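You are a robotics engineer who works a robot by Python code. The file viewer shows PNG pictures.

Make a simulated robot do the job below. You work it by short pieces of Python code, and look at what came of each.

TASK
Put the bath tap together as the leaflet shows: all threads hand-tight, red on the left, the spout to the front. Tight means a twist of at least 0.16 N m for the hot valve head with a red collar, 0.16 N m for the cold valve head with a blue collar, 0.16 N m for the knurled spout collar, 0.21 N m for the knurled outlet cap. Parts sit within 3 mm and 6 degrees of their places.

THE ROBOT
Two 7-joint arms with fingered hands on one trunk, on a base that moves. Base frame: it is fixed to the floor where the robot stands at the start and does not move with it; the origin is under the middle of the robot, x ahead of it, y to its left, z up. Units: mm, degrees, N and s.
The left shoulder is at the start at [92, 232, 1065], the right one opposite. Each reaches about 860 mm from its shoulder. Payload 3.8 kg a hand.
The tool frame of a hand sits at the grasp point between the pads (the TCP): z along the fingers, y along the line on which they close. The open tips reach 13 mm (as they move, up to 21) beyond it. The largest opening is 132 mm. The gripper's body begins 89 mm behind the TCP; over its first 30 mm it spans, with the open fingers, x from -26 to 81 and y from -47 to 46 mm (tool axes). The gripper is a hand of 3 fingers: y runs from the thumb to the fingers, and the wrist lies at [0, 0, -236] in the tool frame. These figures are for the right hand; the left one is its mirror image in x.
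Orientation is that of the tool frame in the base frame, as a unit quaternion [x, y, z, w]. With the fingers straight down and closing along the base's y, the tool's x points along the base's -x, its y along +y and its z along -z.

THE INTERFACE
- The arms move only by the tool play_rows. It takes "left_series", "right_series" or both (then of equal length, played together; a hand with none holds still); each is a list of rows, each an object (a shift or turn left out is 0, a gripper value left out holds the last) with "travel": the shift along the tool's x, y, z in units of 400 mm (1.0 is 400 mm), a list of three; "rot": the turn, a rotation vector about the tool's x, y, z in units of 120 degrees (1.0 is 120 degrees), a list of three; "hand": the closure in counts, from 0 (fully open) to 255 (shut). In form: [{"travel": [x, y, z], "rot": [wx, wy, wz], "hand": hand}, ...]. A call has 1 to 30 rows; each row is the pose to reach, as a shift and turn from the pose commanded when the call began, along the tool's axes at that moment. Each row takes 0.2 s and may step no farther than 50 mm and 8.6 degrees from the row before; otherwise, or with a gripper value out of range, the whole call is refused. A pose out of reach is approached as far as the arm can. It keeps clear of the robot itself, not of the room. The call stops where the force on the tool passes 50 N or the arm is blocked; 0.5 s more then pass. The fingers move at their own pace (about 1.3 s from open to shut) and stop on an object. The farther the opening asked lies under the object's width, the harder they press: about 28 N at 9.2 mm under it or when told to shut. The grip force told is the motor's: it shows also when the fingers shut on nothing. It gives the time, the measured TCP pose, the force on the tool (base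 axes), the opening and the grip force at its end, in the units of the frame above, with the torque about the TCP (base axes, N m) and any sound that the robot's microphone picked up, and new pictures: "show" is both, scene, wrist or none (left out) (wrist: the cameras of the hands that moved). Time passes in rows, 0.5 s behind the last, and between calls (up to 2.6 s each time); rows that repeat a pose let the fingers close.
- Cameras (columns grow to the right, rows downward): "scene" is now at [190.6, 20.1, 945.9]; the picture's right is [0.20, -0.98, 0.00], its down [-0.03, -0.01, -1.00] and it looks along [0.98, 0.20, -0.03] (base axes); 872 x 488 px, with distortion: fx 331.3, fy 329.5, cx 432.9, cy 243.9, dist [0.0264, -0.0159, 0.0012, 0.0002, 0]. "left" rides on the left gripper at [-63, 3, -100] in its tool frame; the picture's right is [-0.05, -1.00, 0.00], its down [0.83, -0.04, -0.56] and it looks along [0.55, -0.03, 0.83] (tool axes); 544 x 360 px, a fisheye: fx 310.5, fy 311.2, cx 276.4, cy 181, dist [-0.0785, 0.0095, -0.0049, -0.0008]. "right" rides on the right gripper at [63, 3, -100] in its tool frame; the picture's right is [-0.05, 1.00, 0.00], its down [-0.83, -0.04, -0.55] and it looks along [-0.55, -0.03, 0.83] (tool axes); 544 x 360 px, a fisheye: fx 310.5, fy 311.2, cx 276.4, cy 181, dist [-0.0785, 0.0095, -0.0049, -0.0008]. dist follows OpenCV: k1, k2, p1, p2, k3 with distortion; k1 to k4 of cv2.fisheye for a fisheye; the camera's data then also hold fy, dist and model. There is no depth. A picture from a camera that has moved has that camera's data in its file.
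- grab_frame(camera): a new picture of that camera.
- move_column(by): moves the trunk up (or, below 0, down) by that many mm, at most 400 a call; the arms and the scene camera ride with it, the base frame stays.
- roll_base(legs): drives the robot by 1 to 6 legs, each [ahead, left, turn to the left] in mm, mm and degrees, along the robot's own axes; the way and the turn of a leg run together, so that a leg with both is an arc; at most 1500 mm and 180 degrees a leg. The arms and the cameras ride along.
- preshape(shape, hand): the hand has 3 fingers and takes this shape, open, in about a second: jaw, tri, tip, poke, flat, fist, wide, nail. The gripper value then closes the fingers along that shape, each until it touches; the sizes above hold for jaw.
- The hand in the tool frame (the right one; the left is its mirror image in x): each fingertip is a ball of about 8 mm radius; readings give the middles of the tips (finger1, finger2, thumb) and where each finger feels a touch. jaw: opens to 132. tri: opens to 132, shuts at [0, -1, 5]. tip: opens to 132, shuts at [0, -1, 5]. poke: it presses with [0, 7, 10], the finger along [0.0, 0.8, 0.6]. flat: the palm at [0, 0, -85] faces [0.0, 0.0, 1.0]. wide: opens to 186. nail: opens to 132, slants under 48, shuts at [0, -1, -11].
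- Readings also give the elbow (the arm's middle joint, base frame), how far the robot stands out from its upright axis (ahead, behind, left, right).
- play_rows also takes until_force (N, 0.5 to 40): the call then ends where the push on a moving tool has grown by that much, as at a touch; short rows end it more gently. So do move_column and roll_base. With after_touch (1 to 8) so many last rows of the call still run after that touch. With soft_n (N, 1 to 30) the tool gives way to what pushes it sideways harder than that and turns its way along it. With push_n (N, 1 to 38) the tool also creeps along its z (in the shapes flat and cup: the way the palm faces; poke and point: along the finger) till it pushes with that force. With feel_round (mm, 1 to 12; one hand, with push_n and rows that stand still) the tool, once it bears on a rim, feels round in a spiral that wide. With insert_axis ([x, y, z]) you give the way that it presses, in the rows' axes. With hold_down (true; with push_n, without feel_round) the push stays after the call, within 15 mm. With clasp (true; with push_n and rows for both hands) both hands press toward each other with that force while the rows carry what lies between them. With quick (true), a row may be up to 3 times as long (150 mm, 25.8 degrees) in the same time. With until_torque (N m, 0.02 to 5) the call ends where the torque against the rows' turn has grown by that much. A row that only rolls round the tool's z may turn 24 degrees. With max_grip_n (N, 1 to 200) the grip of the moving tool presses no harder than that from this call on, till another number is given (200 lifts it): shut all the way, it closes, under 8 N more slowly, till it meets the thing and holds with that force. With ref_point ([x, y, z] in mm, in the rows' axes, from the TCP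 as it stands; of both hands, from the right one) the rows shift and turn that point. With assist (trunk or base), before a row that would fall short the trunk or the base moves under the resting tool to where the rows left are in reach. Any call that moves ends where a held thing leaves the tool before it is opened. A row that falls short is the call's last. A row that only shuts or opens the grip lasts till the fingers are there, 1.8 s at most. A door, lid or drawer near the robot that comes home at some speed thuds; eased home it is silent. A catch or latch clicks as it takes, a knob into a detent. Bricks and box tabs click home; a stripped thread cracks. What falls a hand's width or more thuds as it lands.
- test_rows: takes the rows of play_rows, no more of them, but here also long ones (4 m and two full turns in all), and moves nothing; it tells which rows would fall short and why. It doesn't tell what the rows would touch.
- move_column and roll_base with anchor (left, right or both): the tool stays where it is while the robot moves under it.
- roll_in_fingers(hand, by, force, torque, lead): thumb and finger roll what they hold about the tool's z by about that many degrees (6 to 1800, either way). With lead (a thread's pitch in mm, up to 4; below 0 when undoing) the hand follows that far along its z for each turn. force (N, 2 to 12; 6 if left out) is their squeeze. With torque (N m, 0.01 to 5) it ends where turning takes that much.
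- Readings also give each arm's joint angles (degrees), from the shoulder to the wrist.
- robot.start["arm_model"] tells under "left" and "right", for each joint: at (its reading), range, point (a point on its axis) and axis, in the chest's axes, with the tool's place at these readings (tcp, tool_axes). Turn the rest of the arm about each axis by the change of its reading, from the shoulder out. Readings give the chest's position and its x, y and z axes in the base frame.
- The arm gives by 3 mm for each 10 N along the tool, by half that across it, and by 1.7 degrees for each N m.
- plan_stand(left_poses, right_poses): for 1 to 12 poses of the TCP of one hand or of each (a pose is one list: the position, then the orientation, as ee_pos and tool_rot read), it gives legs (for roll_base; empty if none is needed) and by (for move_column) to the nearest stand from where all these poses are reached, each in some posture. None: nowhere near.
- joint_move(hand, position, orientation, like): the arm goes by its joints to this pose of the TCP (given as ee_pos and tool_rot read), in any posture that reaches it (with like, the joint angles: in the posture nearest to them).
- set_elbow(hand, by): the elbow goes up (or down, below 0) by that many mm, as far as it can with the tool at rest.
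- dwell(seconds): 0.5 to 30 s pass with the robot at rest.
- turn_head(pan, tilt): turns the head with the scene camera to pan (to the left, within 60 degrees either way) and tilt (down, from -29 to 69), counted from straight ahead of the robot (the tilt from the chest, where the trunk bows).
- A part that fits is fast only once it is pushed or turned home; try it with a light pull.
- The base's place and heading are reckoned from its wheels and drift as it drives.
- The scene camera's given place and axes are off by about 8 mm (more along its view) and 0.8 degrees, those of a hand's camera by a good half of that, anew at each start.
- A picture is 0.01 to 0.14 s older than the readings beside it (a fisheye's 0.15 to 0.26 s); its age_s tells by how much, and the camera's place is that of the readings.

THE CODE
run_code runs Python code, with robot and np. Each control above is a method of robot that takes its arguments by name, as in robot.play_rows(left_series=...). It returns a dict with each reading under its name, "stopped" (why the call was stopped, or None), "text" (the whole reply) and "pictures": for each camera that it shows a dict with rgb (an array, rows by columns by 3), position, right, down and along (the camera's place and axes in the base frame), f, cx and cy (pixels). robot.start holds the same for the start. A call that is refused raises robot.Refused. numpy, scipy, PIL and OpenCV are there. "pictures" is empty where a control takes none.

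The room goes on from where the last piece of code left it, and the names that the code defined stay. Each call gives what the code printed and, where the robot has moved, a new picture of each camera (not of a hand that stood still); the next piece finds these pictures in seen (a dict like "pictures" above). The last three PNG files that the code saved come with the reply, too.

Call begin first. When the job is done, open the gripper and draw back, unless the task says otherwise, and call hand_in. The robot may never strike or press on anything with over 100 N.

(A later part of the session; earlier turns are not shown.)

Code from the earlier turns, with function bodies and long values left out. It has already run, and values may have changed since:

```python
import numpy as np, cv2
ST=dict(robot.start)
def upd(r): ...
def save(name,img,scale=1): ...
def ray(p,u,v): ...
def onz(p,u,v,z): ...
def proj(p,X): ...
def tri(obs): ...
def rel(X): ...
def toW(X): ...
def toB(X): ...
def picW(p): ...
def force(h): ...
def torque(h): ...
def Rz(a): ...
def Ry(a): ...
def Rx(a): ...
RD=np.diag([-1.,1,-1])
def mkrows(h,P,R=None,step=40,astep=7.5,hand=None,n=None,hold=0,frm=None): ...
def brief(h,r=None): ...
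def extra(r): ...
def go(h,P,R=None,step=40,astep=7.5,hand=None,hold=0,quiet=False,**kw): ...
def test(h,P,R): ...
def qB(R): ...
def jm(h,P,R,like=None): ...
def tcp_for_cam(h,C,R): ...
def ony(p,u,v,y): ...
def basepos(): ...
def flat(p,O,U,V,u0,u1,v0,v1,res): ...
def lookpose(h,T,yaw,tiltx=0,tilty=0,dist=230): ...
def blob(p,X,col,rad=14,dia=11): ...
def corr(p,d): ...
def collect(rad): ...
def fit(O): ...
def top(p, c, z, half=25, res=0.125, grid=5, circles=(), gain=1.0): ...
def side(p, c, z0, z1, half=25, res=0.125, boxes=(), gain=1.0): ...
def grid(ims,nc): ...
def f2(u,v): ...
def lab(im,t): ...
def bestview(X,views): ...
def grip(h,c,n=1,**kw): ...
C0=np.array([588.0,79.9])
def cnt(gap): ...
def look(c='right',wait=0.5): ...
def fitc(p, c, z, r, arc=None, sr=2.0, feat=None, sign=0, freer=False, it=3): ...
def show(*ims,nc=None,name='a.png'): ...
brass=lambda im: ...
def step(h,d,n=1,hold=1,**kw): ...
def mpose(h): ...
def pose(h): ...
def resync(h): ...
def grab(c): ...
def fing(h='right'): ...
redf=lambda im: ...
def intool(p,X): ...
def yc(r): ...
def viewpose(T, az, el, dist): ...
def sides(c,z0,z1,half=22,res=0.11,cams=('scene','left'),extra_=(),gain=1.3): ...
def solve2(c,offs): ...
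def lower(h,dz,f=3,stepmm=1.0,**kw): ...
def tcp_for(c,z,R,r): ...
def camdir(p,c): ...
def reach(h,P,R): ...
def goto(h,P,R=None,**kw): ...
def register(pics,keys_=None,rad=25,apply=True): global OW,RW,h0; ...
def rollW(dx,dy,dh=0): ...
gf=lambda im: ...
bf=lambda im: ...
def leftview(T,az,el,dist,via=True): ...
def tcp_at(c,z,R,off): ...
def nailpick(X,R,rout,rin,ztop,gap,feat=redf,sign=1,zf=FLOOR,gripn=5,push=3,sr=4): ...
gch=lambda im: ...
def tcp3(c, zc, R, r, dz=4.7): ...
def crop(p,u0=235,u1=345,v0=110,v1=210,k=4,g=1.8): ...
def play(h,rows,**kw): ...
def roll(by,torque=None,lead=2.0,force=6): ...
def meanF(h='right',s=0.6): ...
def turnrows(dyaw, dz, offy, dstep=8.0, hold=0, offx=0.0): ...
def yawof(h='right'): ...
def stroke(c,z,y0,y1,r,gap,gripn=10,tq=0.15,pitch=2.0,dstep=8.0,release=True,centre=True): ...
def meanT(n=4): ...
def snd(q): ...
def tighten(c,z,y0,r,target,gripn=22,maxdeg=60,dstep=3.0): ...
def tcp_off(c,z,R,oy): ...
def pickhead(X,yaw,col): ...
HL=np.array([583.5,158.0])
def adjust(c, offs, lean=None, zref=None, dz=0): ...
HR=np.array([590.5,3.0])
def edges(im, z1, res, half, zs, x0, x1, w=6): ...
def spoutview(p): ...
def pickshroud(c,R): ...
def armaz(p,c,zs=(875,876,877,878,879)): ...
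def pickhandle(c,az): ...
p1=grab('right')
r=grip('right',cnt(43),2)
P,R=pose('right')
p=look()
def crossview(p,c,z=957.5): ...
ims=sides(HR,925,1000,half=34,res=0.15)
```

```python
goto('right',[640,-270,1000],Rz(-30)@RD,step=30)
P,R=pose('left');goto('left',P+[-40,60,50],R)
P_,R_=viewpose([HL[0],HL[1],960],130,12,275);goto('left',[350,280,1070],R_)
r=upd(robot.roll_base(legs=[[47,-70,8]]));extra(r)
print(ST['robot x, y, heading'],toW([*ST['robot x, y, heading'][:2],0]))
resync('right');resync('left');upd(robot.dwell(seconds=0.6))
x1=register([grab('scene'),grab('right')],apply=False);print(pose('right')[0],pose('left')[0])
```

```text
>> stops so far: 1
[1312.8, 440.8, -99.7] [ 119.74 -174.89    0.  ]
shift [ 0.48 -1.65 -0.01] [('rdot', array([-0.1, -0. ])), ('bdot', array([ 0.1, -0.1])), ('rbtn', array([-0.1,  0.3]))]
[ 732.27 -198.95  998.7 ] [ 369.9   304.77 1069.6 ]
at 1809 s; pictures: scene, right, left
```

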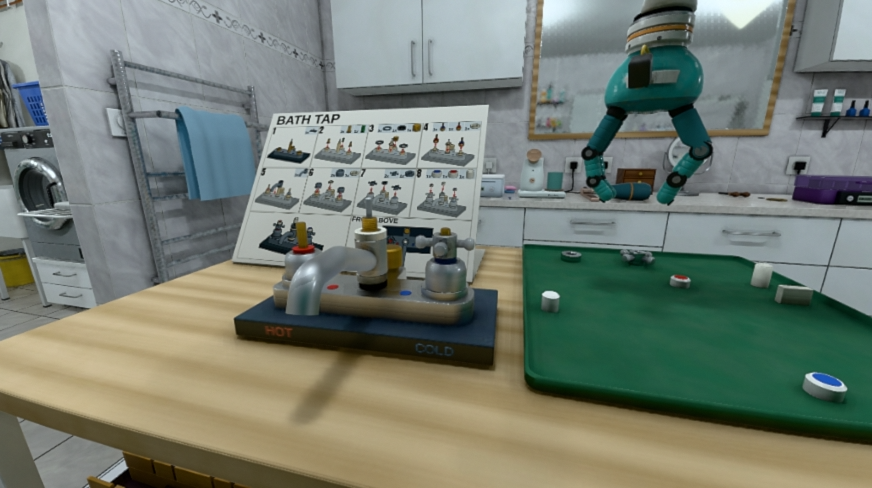

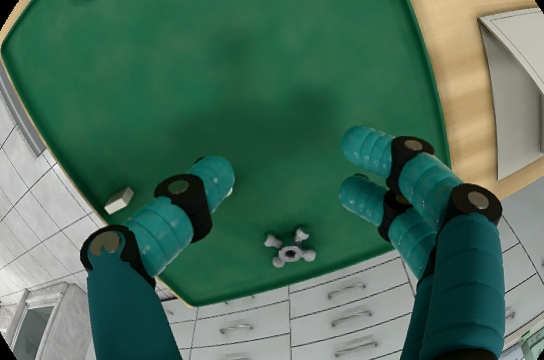

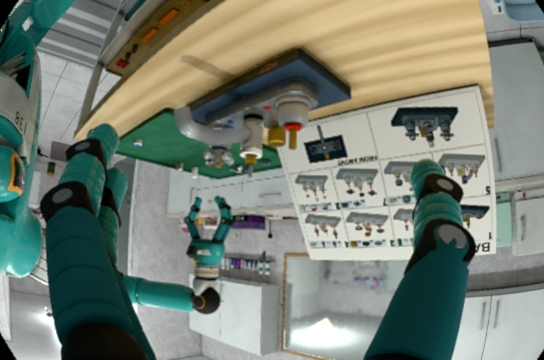

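```python
x1=register([grab('scene')],apply=True)
leftview([HL[0],HL[1],960],130,12,275,via=False)
X=np.array([886,-259.]);R=Rz(-20)@RD
print(reach('right',[X[0],X[1],880],R),reach('right',[882,-157,865],R))
grip('right',cnt(46))
goto('right',[X[0],X[1],960],R,step=25)
goto('right',[X[0],X[1],915],R,step=12)
p=look()
c,rr,e=fitc(p,X,885.5,5.5,sr=4);c,rr,e=fitc(p,c,885.5,5.5,sr=1.5,freer=True);print(c,rr,e)
b=armaz(p,c,zs=(879,));HF=c.copy()
show(top(p,c,885.5,half=60,res=0.2,circles=(6,12,30),gain=1.3))
```

```text
shift [ 0.46 -1.67 -0.02] [('rdot', array([-0.1, -0. ])), ('bdot', array([ 0.1, -0.1])), ('rbtn', array([-0.1,  0.3]))]
(True, 'every row is in reach') (True, 'every row is in reach')
goto right [ 885.7  -258.92  959.01] err [-0.3   0.08 -0.99] ang 0.30 None
[ 884.44 -258.54] 5.659653902880937 0.10666603681080516
879 az 35.4 35.3 centre [ 0.81 -0.31] r 23.817058050039535 23.940321545264965
at 1819 s; pictures: scene, right, left, a.png
```

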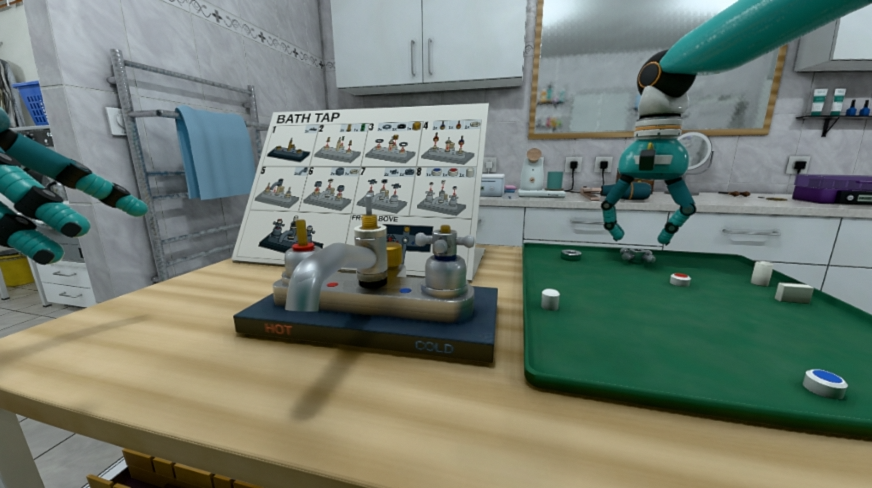

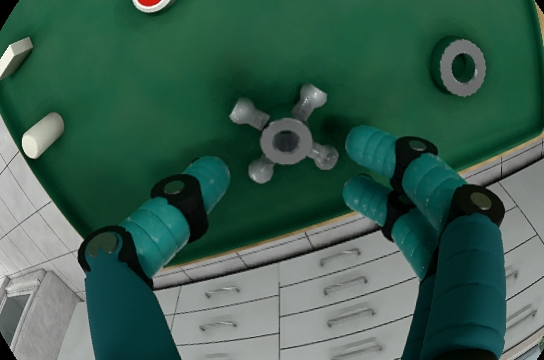

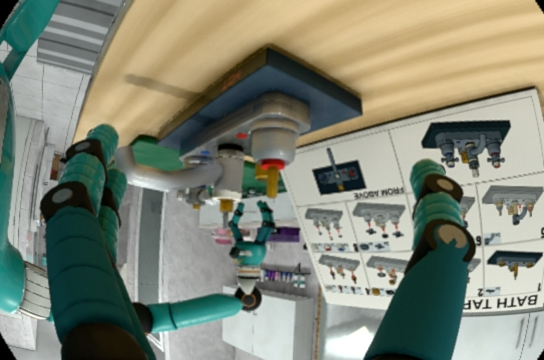

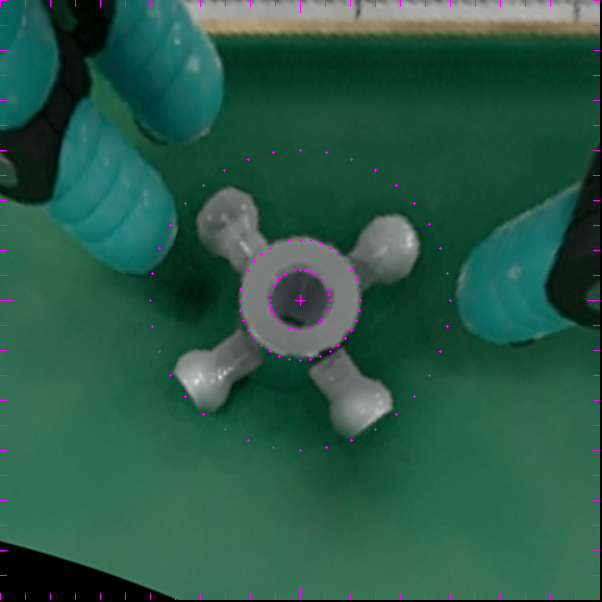

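```python
a,b=pickhandle(HF,35.3)
P,R=pose('right')
go('right',P+[0,0,40],step=8,quiet=True);fing()
p1=look();zt=p1['tcp'][2]+4.1
cc,rr,e=fitc(p1,p1['tcp']+p1['R']@[0,-5,0],zt,5.5,sr=2.5,freer=True);offH=intool(p1,[cc[0],cc[1],zt]);print(offH,rr,e)
show(a,b,crop(p1,190,390,90,260,3,1.3))
```

```text
handle [ 885.69 -258.38] 0.10516357808030795 [ 885.03 -258.63] 5.790915120850408 0.2006580639695152
lower: from 895.8 to 881.1 (aim 881.2) F [0.67 0.77 0.1 ] T [-0.01  0.02  0.03] gap 45.6 | None
  gap 30.4 gf 8.2 tips [[11.9, 23.3, 5.3], [-11.6, 24.1, 4.8], [0.0, -22.5, 4.5]] ['right_touch: [[13.4, 17.0, 4.1], [-13.3, 17.1, 3.8], [0.4, -15.7, 3.8]]']
  gap 30.4 gf 8.0 tips [[11.9, 23.3, 5.3], [-11.6, 24.1, 4.8], [0.0, -22.5, 4.5]] ['right_touch: [[13.7, 16.7, 3.0], [-12.8, 18.1, 4.0], [0.2, -16.2, 4.0]]']
  gap 29.7 gf 8.1 tips [[11.3, 22.7, 4.7], [-11.9, 22.9, 4.5], [-0.2, -22.2, 4.2]] ['right_touch: [[14.1, 16.9, 4.0], [-12.9, 17.5, 3.6], [0.3, -16.4, 3.3]]']
[-1.53 -5.89 -4.12] 6.4924513385590075 0.08777997968614865
at 1833 s; pictures: scene, right, a.png
```

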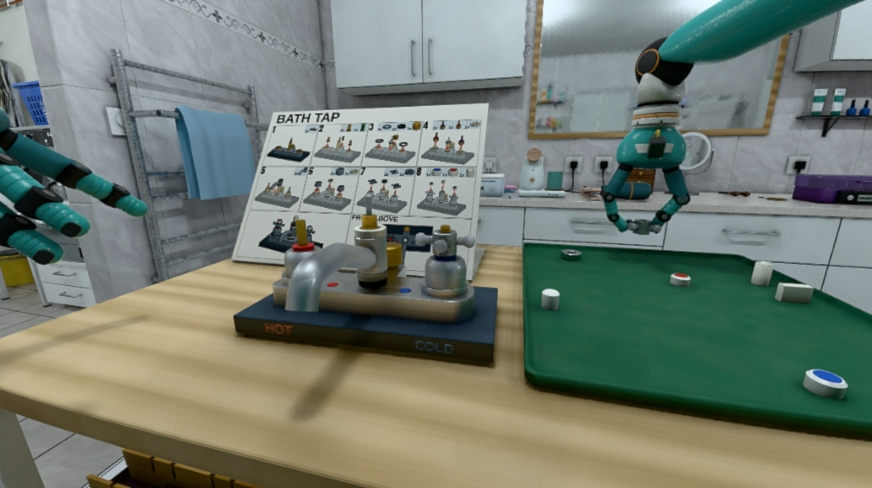

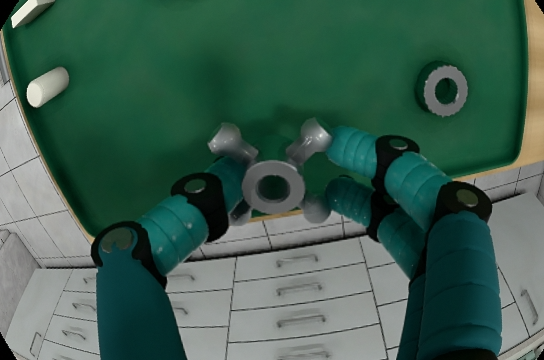

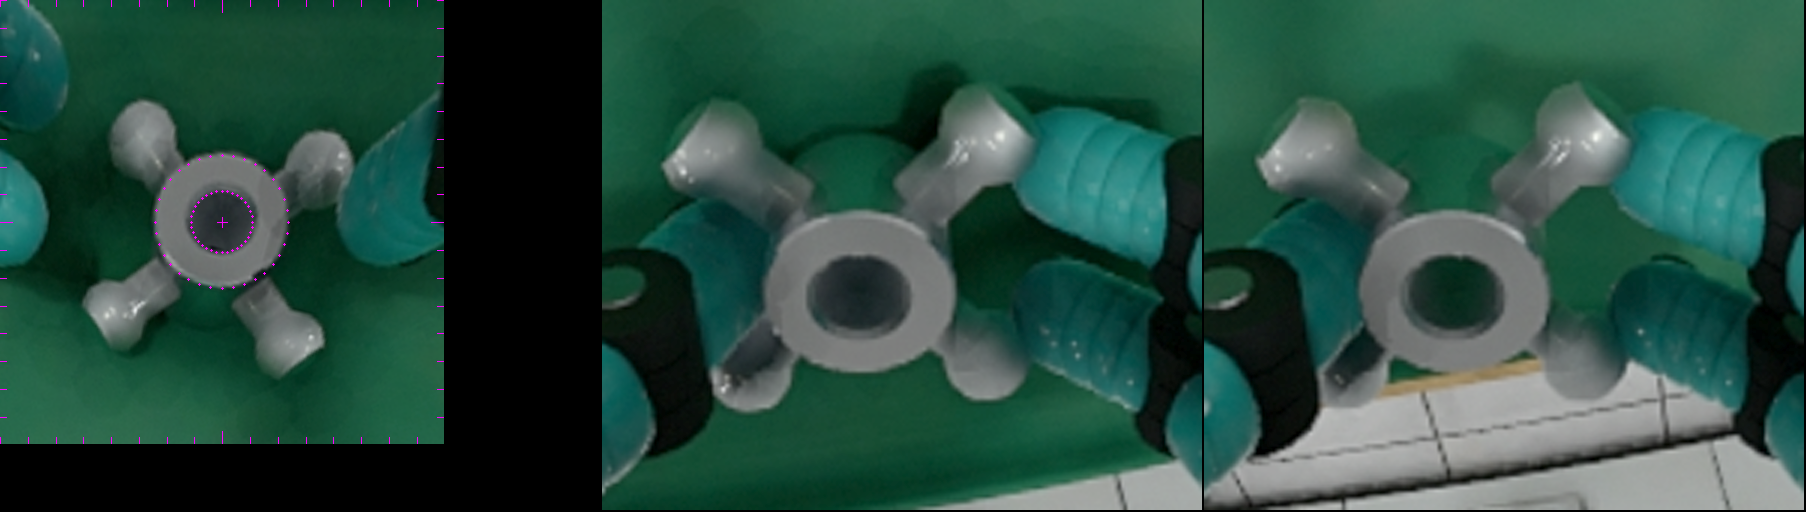

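```python
P,R=pose('right')
goto('right',[P[0]-90,P[1],1035],R,step=18)
R=Rz(-42.4)@RD
goto('right',[660,-60,1035],R,step=25)
goto('right',tcp_at(HL,1035,R,offH),R,step=22)
goto('right',tcp_at(HL,996,R,offH),R,step=6);fing()
ims=sides(HL,945,1015,half=32,res=0.12)
p1=grab('right')
show(*ims,crop(p1,190,390,90,260,3,1.3))
```

```text
gap 29.5 gf 8.1 tips [[11.3, 22.7, 4.7], [-11.9, 22.9, 4.5], [-0.2, -22.2, 4.2]] ['right_touch: [[14.5, 17.3, 4.5], [-13.5, 16.4, 5.2], [1.0, -17.2, 4.0]]']
at 1846 s; pictures: scene, right, a.png
```

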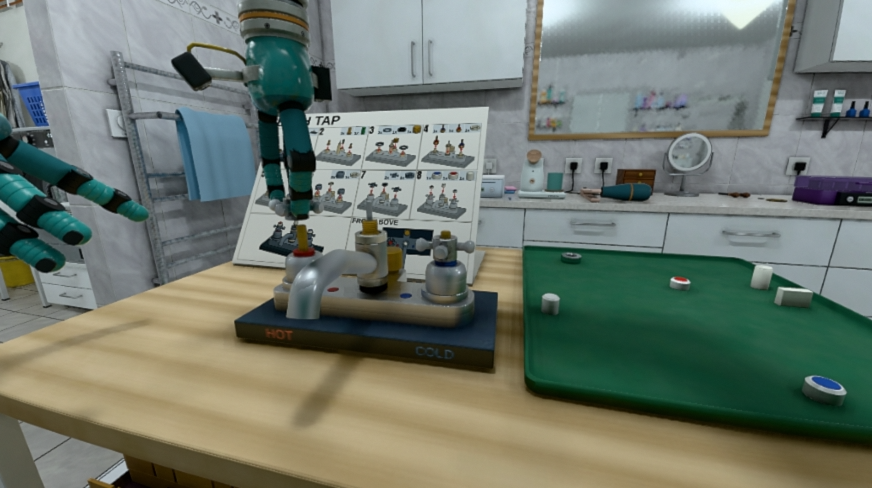

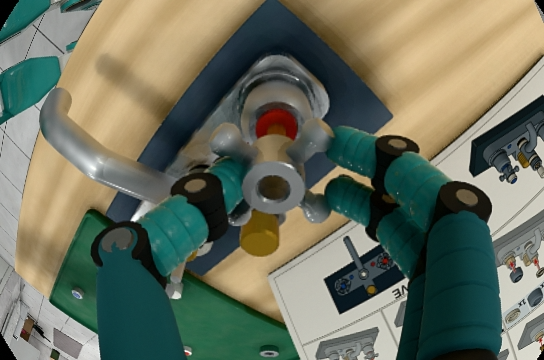

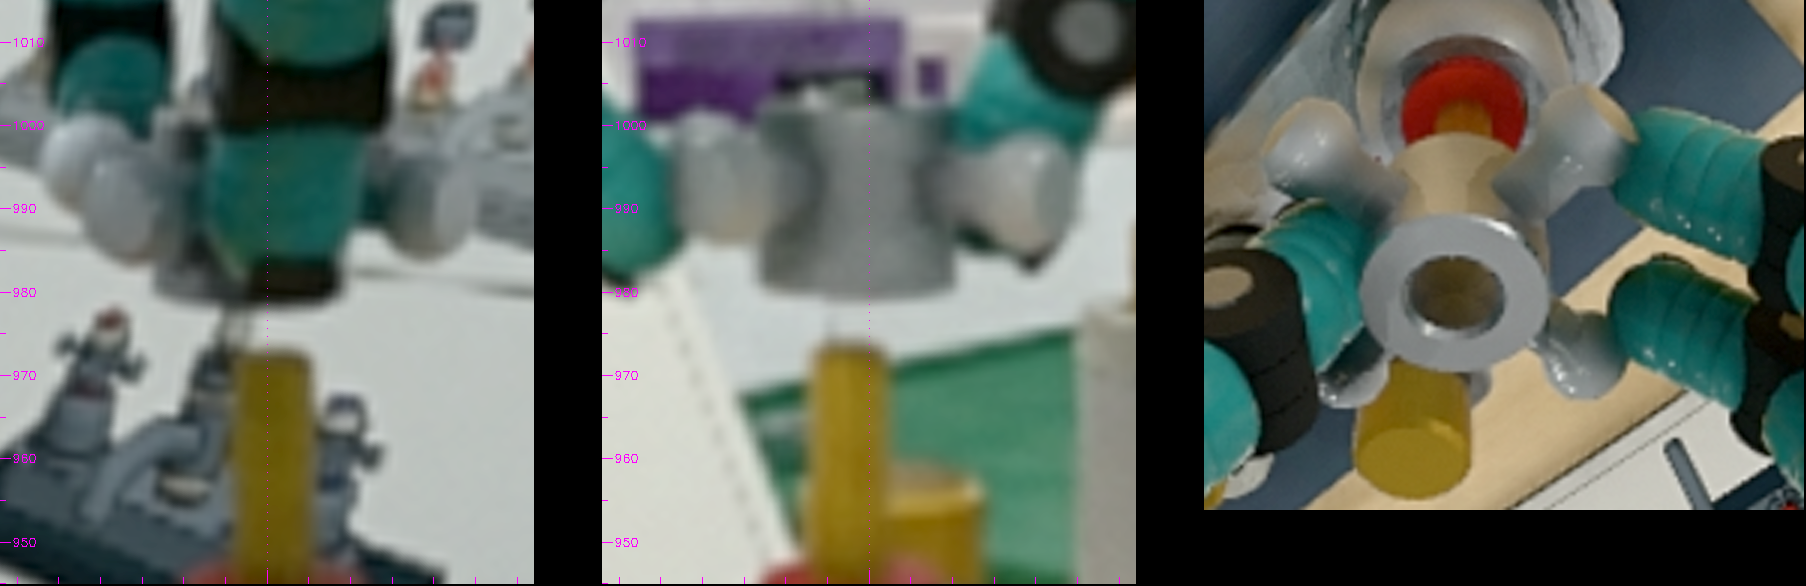

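```python
adjust(HL,{'scene':-2.4,'left':1.0},dz=-3.5)
ims=sides(HL,955,1005,half=28,res=0.1)
p1=grab('right')
show(*ims,crop(p1,190,390,90,260,3,1.3))
```

```text
shift [ 2.38 -1.22]
at 1847 s; pictures: scene, right, a.png
```

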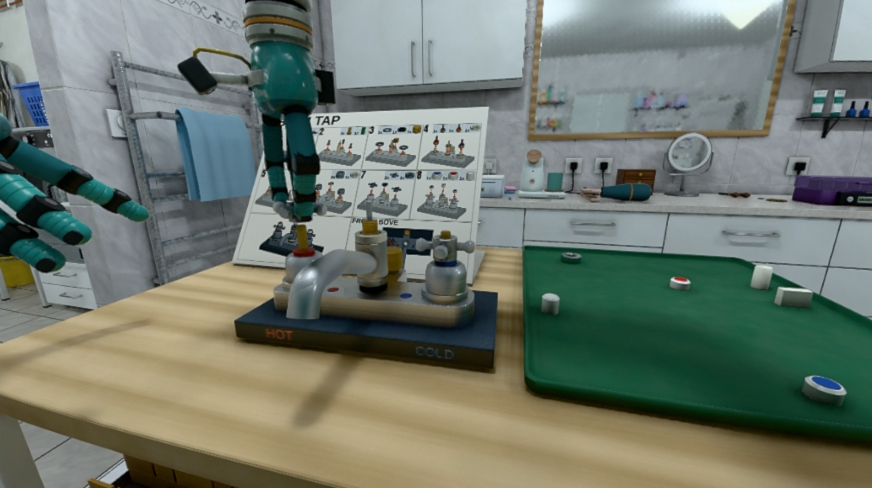

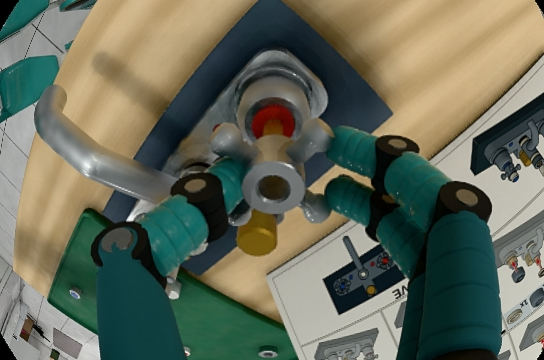

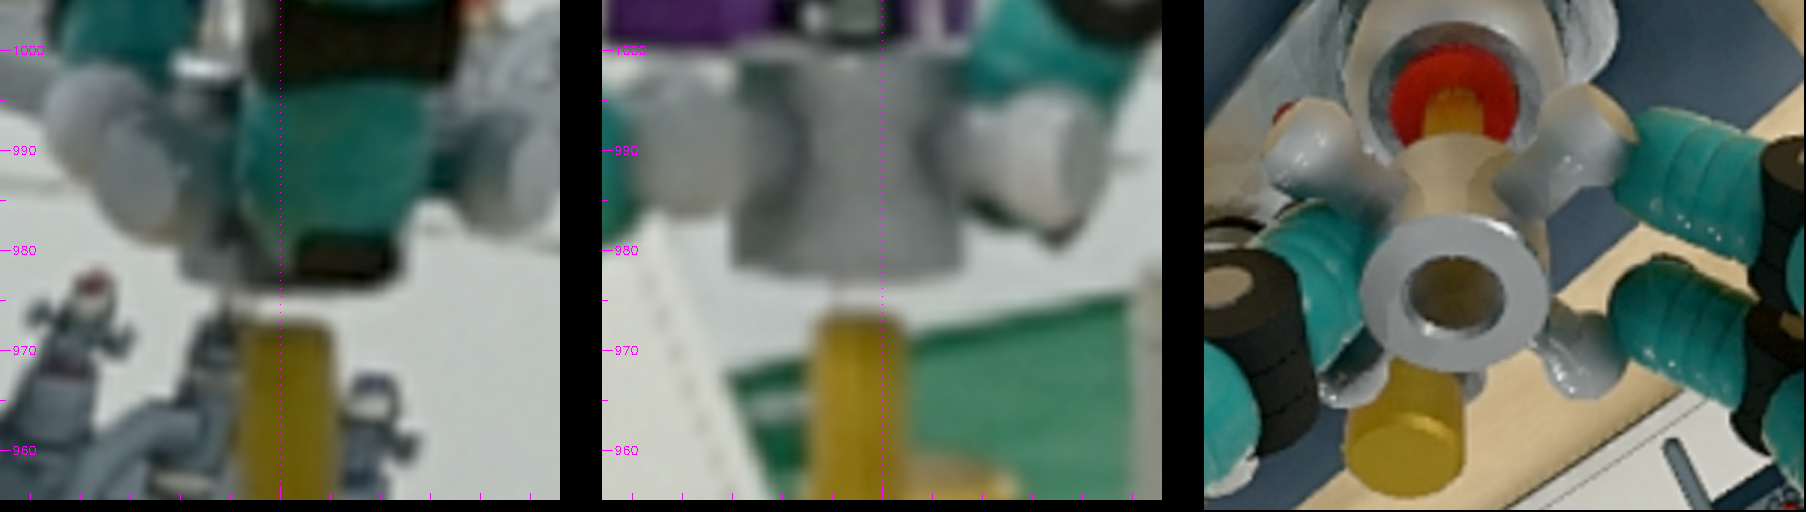

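```python
adjust(HL,{'scene':0.8,'left':-1.1},dz=-2.5)
ims=sides(HL,955,1005,half=28,res=0.1)
p1=grab('right')
show(*ims,crop(p1,190,390,90,260,3,1.3))
```

```text
shift [-1.41 -0.05]
at 1848 s; pictures: scene, a.png
```

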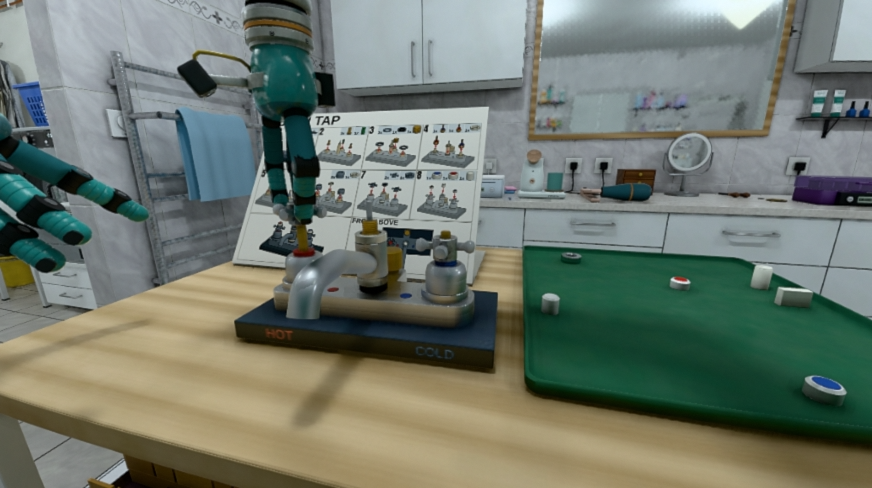

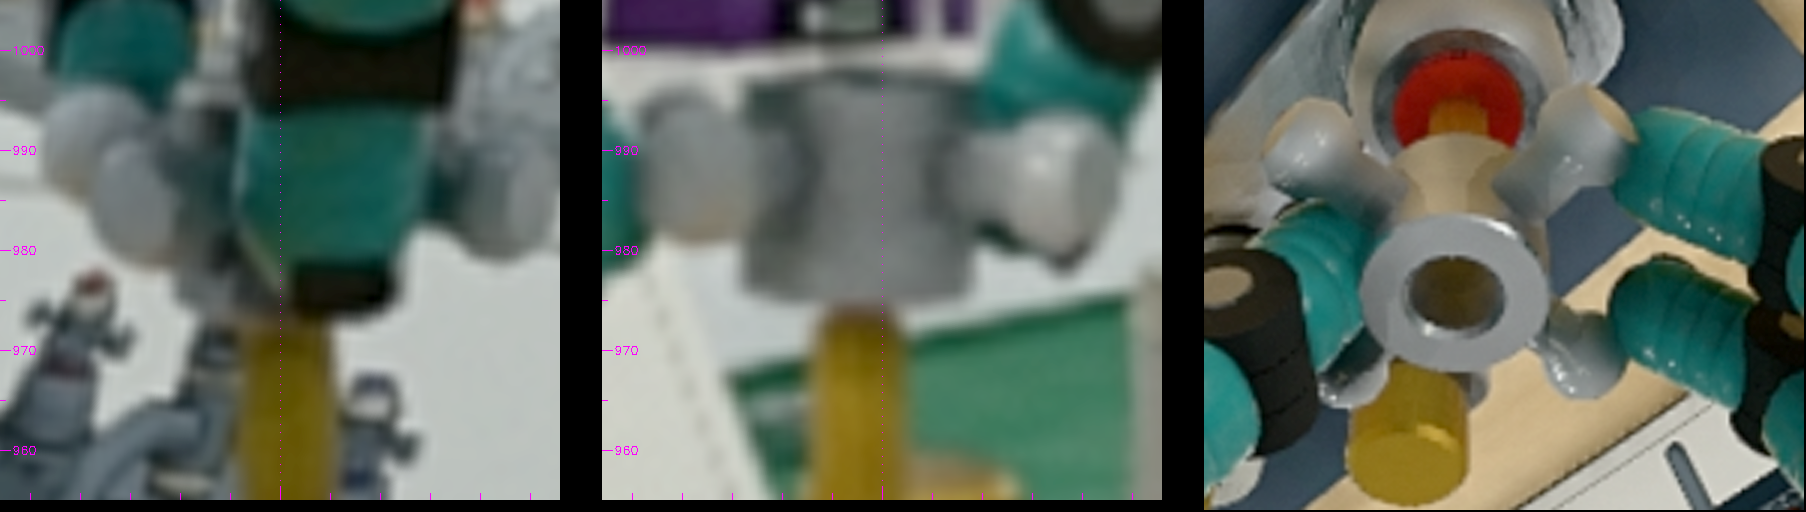

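```python
r=lower('right',14,f=3,stepmm=0.6);F=meanF();print(F);fing()
if not r['stopped']:
    if np.hypot(F[0],F[1])>1: step('right',[F[0]*0.25,F[1]*0.25,0])
    r=lower('right',19,f=3.5,stepmm=0.7);print(meanF());fing()
ims=sides(HL,925,1000,half=34,res=0.14)
p1=grab('right')
show(*ims,crop(p1,190,390,90,260,3,1.3))
```

```text
lower: from 990.3 to 976.3 (aim 976.3) F [ 0.36  0.02 -1.  ] T [-0.02 -0.01 -0.01] gap 29.5 | None
[ 0.14  0.   -1.07]
  gap 29.5 gf 8.0 tips [[11.3, 22.7, 4.7], [-11.9, 22.9, 4.5], [0.7, -23.2, 3.9]] ['right_touch: [[13.5, 15.9, 4.9], [-12.3, 17.2, 3.6], [1.0, -18.2, 3.8]]']
lower: from 976.3 to 961.3 (aim 957.3) F [ 0.23 -0.6   1.4 ] T [-0.02  0.    0.01] gap 28.9 | stopped in row 28 (right hand): the force on the tool changed by as much as was asked; the commanded pose now lies on the row's line, as far along as the tool got
[ 0.32 -0.38  1.4 ]
  gap 28.8 gf 8.2 tips [[11.3, 22.7, 4.7], [-11.6, 21.7, 5.4], [0.5, -21.7, 4.2]] ['right_touch: [[13.8, 17.4, 3.8], [-12.9, 16.8, 5.1], [0.9, -16.4, 3.7]]']
at 1861 s; pictures: scene, right, a.png
```

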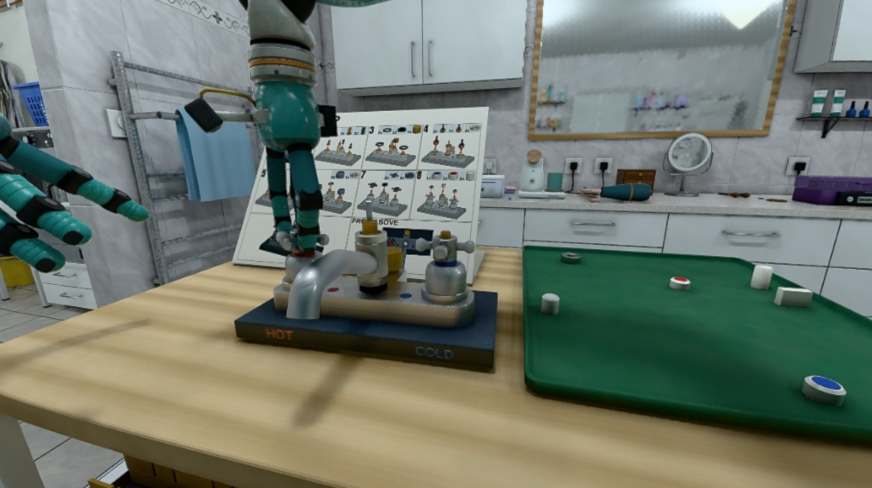

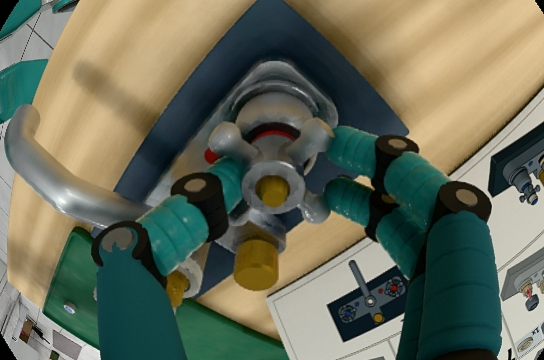

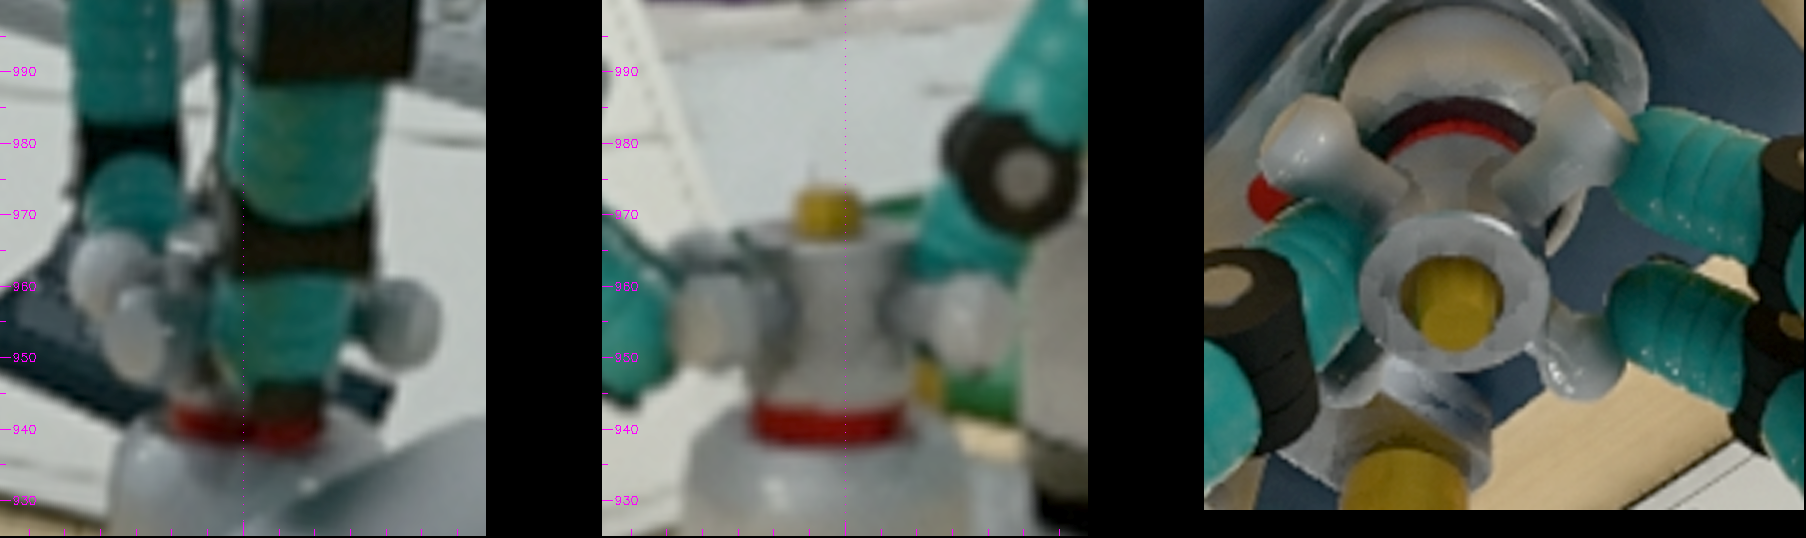

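```python
resync('right')
r=grip('right',cnt(42),2);extra(r)
P,R=pose('right')
go('right',[P[0],P[1],1010],step=6,until_force=5,quiet=True)
p=look();im1=crossview(p,HL)
ims=sides(HL,925,1000,half=34,res=0.15)
goto('right',[P[0],P[1],1040],R)
goto('right',[660,-80,1040],R,step=30)
X=np.array([882,-157.]);R=Rz(-40)@RD
goto('right',[X[0]-30,X[1],975],R,step=28)
goto('right',[X[0],X[1],910],R,step=12)
p=look();ps=grab('scene')
c,rr,e=fitc(p,X,875.5,8.5,sr=4,feat=redf,sign=1);c,rr,e=fitc(p,c,875.5,8.5,sr=1.5,feat=redf,sign=1,freer=True);print(c,rr,e)
show(im1,ims[0],top(p,c,875.5,half=30,res=0.12,circles=(8.5,16),gain=1.3),side(ps,c,855,890,half=25,res=0.12),nc=4)
```

```text
>> left_mean force: [0.19, -0.01, -0.16] | right_mean force: [0.02, -0.17, 0.51] | right joints allow a turn about the tool's z of: [120.0, -220.0] | stops so far: 1
!! off by [-2.92  1.34 -2.9 ]
  >> right joints allow a turn about the tool's z of: [140.0, -220.0] | stops so far: 1
[ 882.46 -157.06] 8.440232339893452 0.09649493153566481
at 1878 s; pictures: scene, right
```

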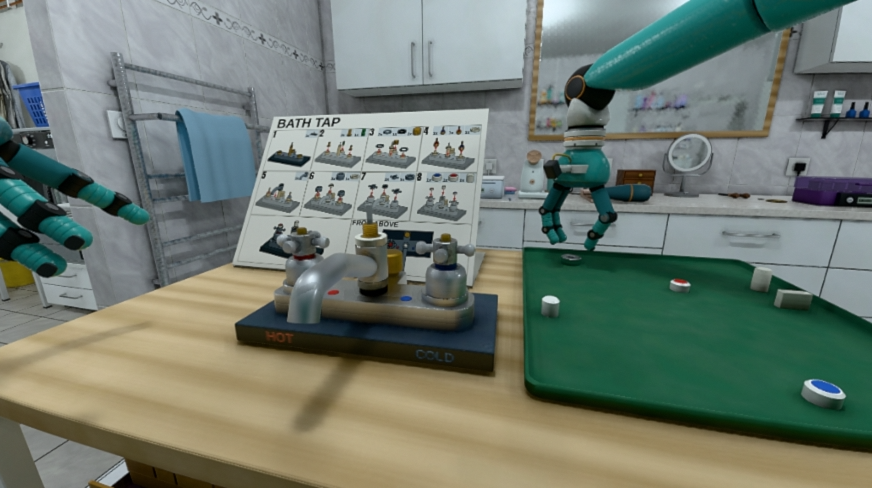

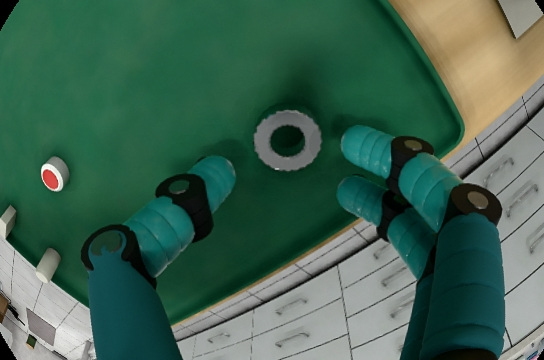

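```python
CL=c.copy()
show(im1,ims[0],top(p,c,875.5,half=30,res=0.12,circles=(8.5,16),gain=1.3),side(ps,c,855,890,half=25,res=0.12),nc=2)
```

```text
at 1878 s; pictures: a.png
```

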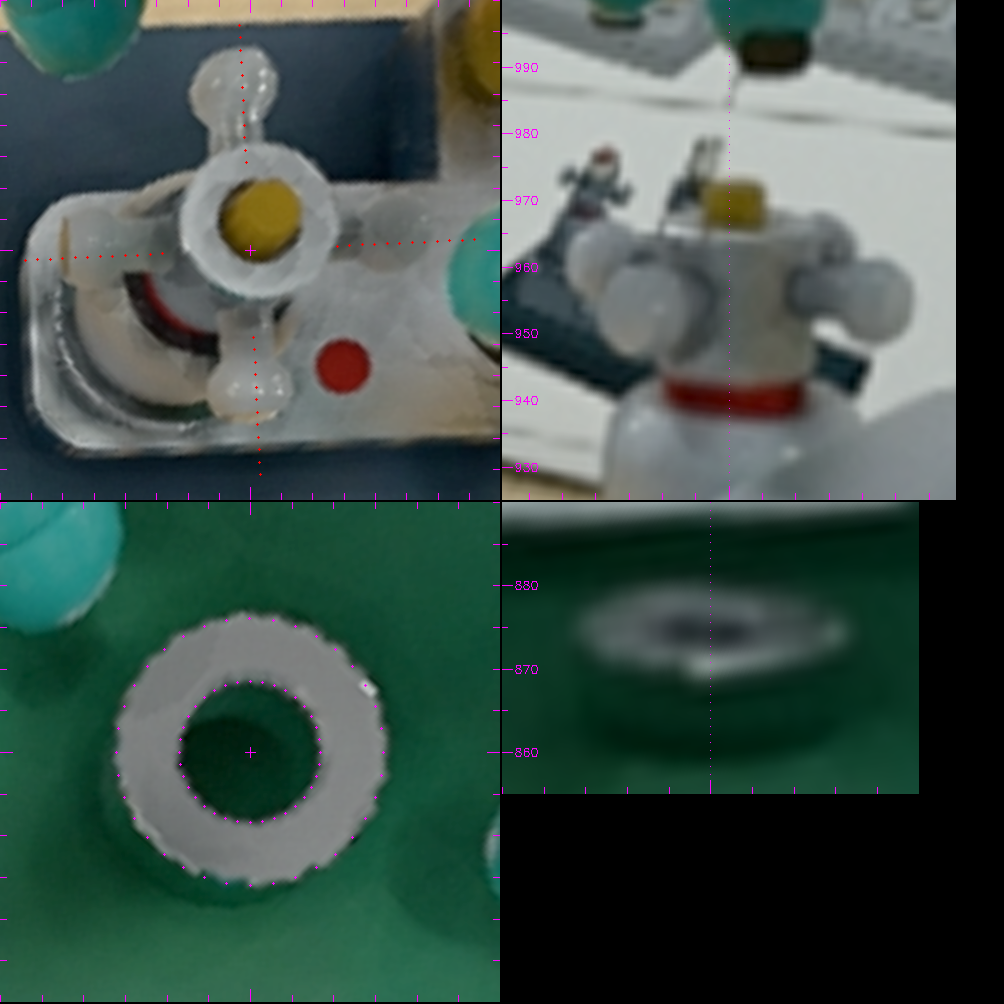

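```python
R=Rz(-40)@RD
grip('right',cnt(44))
goto('right',tcp_for(CL,895,R,16),R,step=6)
p=look();c,rr,e=fitc(p,CL,875.5,8.45,sr=2,feat=redf,sign=1);print(c,e);CL=c
goto('right',tcp_for(CL,886,R,16),R,step=4)
r=lower('right',10,f=2.5,stepmm=0.6);fing()
r=play('right',[{}]*4,push_n=2);fing()
r=grip('right',255,3,max_grip_n=9,push_n=2);brief('right',r);fing()
step('right',[0,0,8],n=4);fing()
p1=look();ps=grab('scene')
show(crop(p1,200,380,90,240,3,1.3),side(ps,CL,855,905,half=35,res=0.12))
```

```text
[ 881.63 -158.19] 0.09744502082903117
lower: from 886.0 to 879.6 (aim 876.0) F [-0.21 -0.57  1.1 ] T [0.01 0.   0.02] gap 43.8 | stopped in row 16 (right hand): the force on the tool changed by as much as was asked; the commanded pose now lies on the row's line, as far along as the tool got
  gap 43.8 gf 0.1 tips [[12.3, 29.7, 4.4], [-12.3, 28.7, 4.9], [0.6, -30.8, 3.4]] ['right_touch: [[8.8, 29.7, 13.9], -, -]']
  gap 43.2 gf 0.1 tips [[12.3, 29.7, 4.4], [-12.3, 28.7, 4.9], [0.6, -30.8, 3.4]] ['right_touch: [[11.2, 29.8, 14.9], -, -]']
right p [ 878.9 -160.2  879. ] z [-0.  0. -1.] y [ 0.64  0.76 -0.  ] F [-0.15  0.55 -0.5 ] T [0.   0.   0.04] gap 26.3 gf 9.3 stop None
  gap 26.3 gf 9.3 tips [[11.8, 19.8, 5.2], [-12.5, 20.7, 4.3], [-0.1, -20.7, 4.8]] ['right_touch: [[8.6, 14.8, 6.1], [-10.5, 14.8, 5.4], [-0.4, -14.0, 3.1]]']
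  gap 25.9 gf 6.2 tips [[11.7, 21.2, 4.8], [-12.0, 21.4, 5.4], [-0.1, -20.7, 4.8]] ['right_touch: [[8.6, 14.5, 5.4], [-9.8, 16.7, 4.4], [-0.1, -14.9, 3.6]]']
at 1891 s; pictures: scene, right, a.png
```

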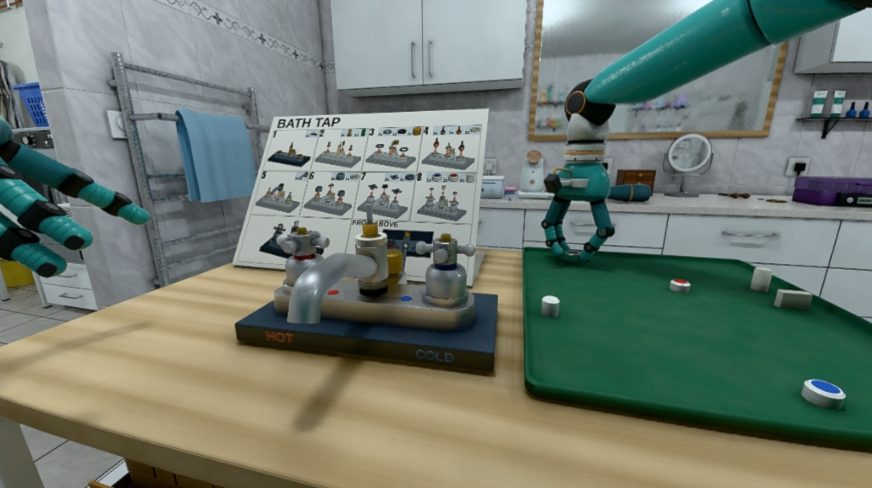

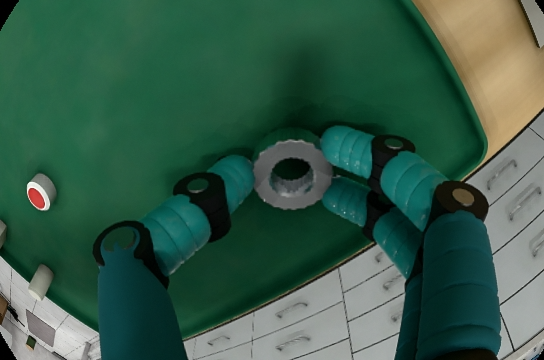

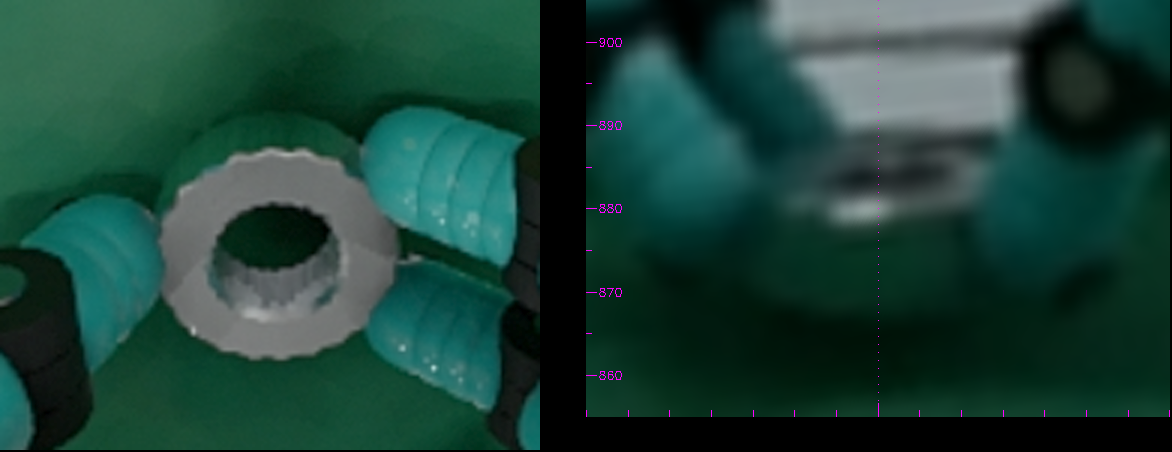

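```python
P,R=pose('right')
go('right',P+[-10,0,12],step=5,quiet=True);fing()
leftview([C0[0],C0[1],985],128,10,290)
p1=look();zt=p1['tcp'][2]-3.5
cc,rr,e=fitc(p1,p1['tcp']+p1['R']@[0,1,0],zt,16.1,sr=2.5,feat=redf,sign=-1,arc=[(camdir(p1,p1['tcp']),50),(camdir(p1,p1['tcp'])+180,50)]);offC=intool(p1,[cc[0],cc[1],zt]);print(offC,rr,e);fing()
show(crop(p1,200,380,90,240,3,1.3),top(p1,cc,zt,half=25,res=0.12,circles=(8.45,16.1)))
```

```text
gap 25.9 gf 6.3 tips [[11.7, 21.2, 4.8], [-12.0, 21.4, 5.4], [-0.1, -20.7, 4.8]] ['right_touch: [[8.8, 14.8, 4.8], [-9.7, 16.2, 4.7], [-1.3, -14.8, 4.1]]']
[-0.88  1.31  3.5 ] 16.1 0.19931360242632293
  gap 25.9 gf 6.5 tips [[11.7, 21.2, 4.8], [-12.0, 21.4, 5.4], [-0.1, -20.7, 4.8]] ['right_touch: [[9.0, 15.2, 4.2], [-9.5, 16.5, 4.7], [-0.8, -14.7, 3.7]]']
at 1899 s; pictures: scene, right, left, a.png
```

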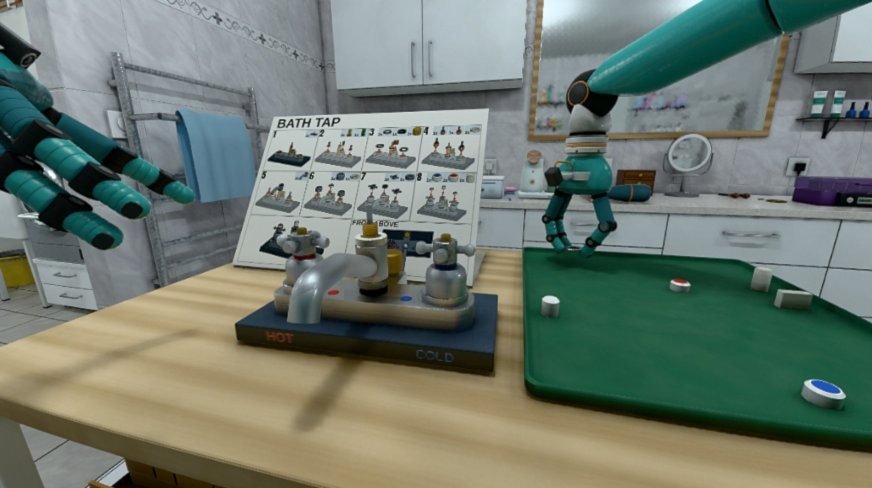

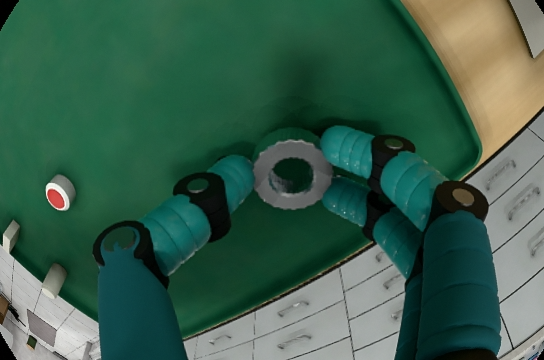

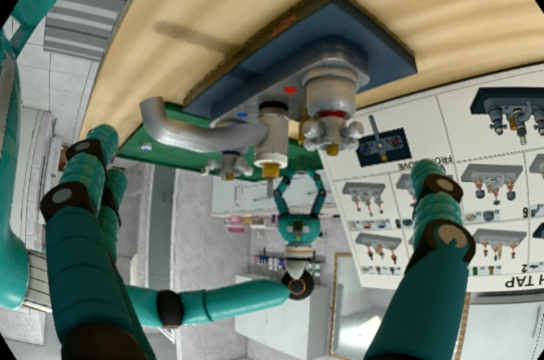

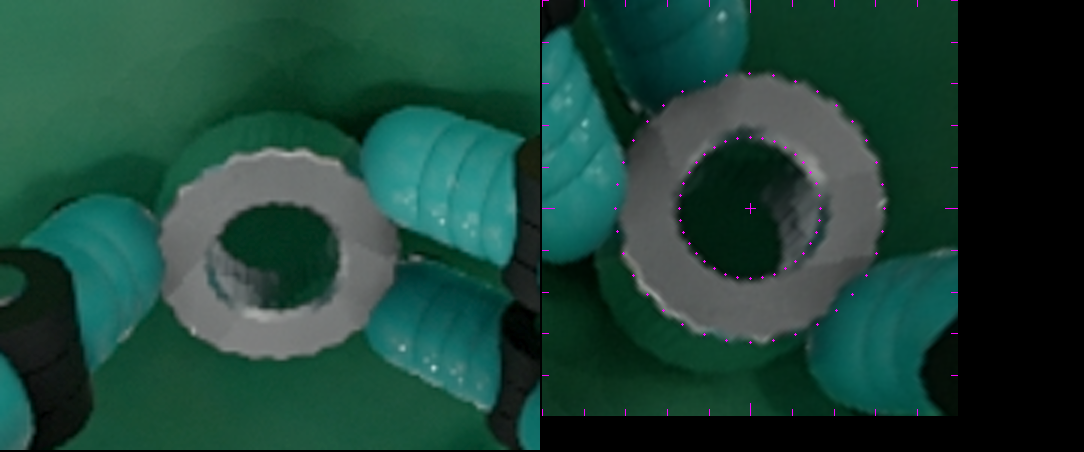

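```python
P,R=pose('right')
goto('right',[P[0]-80,P[1],1030],R,step=12);fing()
goto('right',[680,-120,1030],R,step=15)
q=play('right',turnrows(85,0,1.3,dstep=6));q=play('right',turnrows(85,0,1.3,dstep=6));fing();print(yawof(),ST['right_joint angles'])
R=Rz(130)@RD
goto('right',tcp_at(C0,1030,R,offC),R,step=15);fing()
goto('right',tcp_at(C0,1020,R,offC),R,step=4)
print(ST['right_joint angles'],ST["right joints allow a turn about the tool's z of"])
ims=sides(C0,965,1030,half=28,res=0.12)
p1=grab('right')
show(*ims,crop(p1,200,380,90,240,3,1.3))
```

```text
gap 25.9 gf 6.6 tips [[11.7, 21.2, 4.8], [-12.0, 21.4, 5.4], [-0.1, -20.7, 4.8]] ['right_touch: [[9.4, 15.4, 5.2], [-10.7, 16.4, 4.0], [-1.2, -14.5, 3.9]]']
  gap 26.2 gf 6.0 tips [[11.7, 21.2, 4.8], [-11.5, 20.4, 5.2], [-0.1, -20.7, 4.8]] ['right_touch: [[9.2, 15.7, 4.4], [-10.0, 16.4, 5.5], [-1.0, -14.9, 4.0]]']
130.04349297024203 [109.5, 103.4, -85.0, 113.7, 107.9, -89.0, -136.3]
  gap 26.2 gf 6.2 tips [[11.7, 21.2, 4.8], [-11.5, 20.4, 5.2], [-0.1, -20.7, 4.8]] ['right_touch: [[9.4, 15.2, 5.4], [-10.4, 15.2, 5.7], [-0.8, -14.9, 4.2]]']
[113.2, 67.2, -85.6, 99.0, 106.9, -86.3, -114.9] [310.0, -60.0]
at 1921 s; pictures: scene, right, a.png
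```

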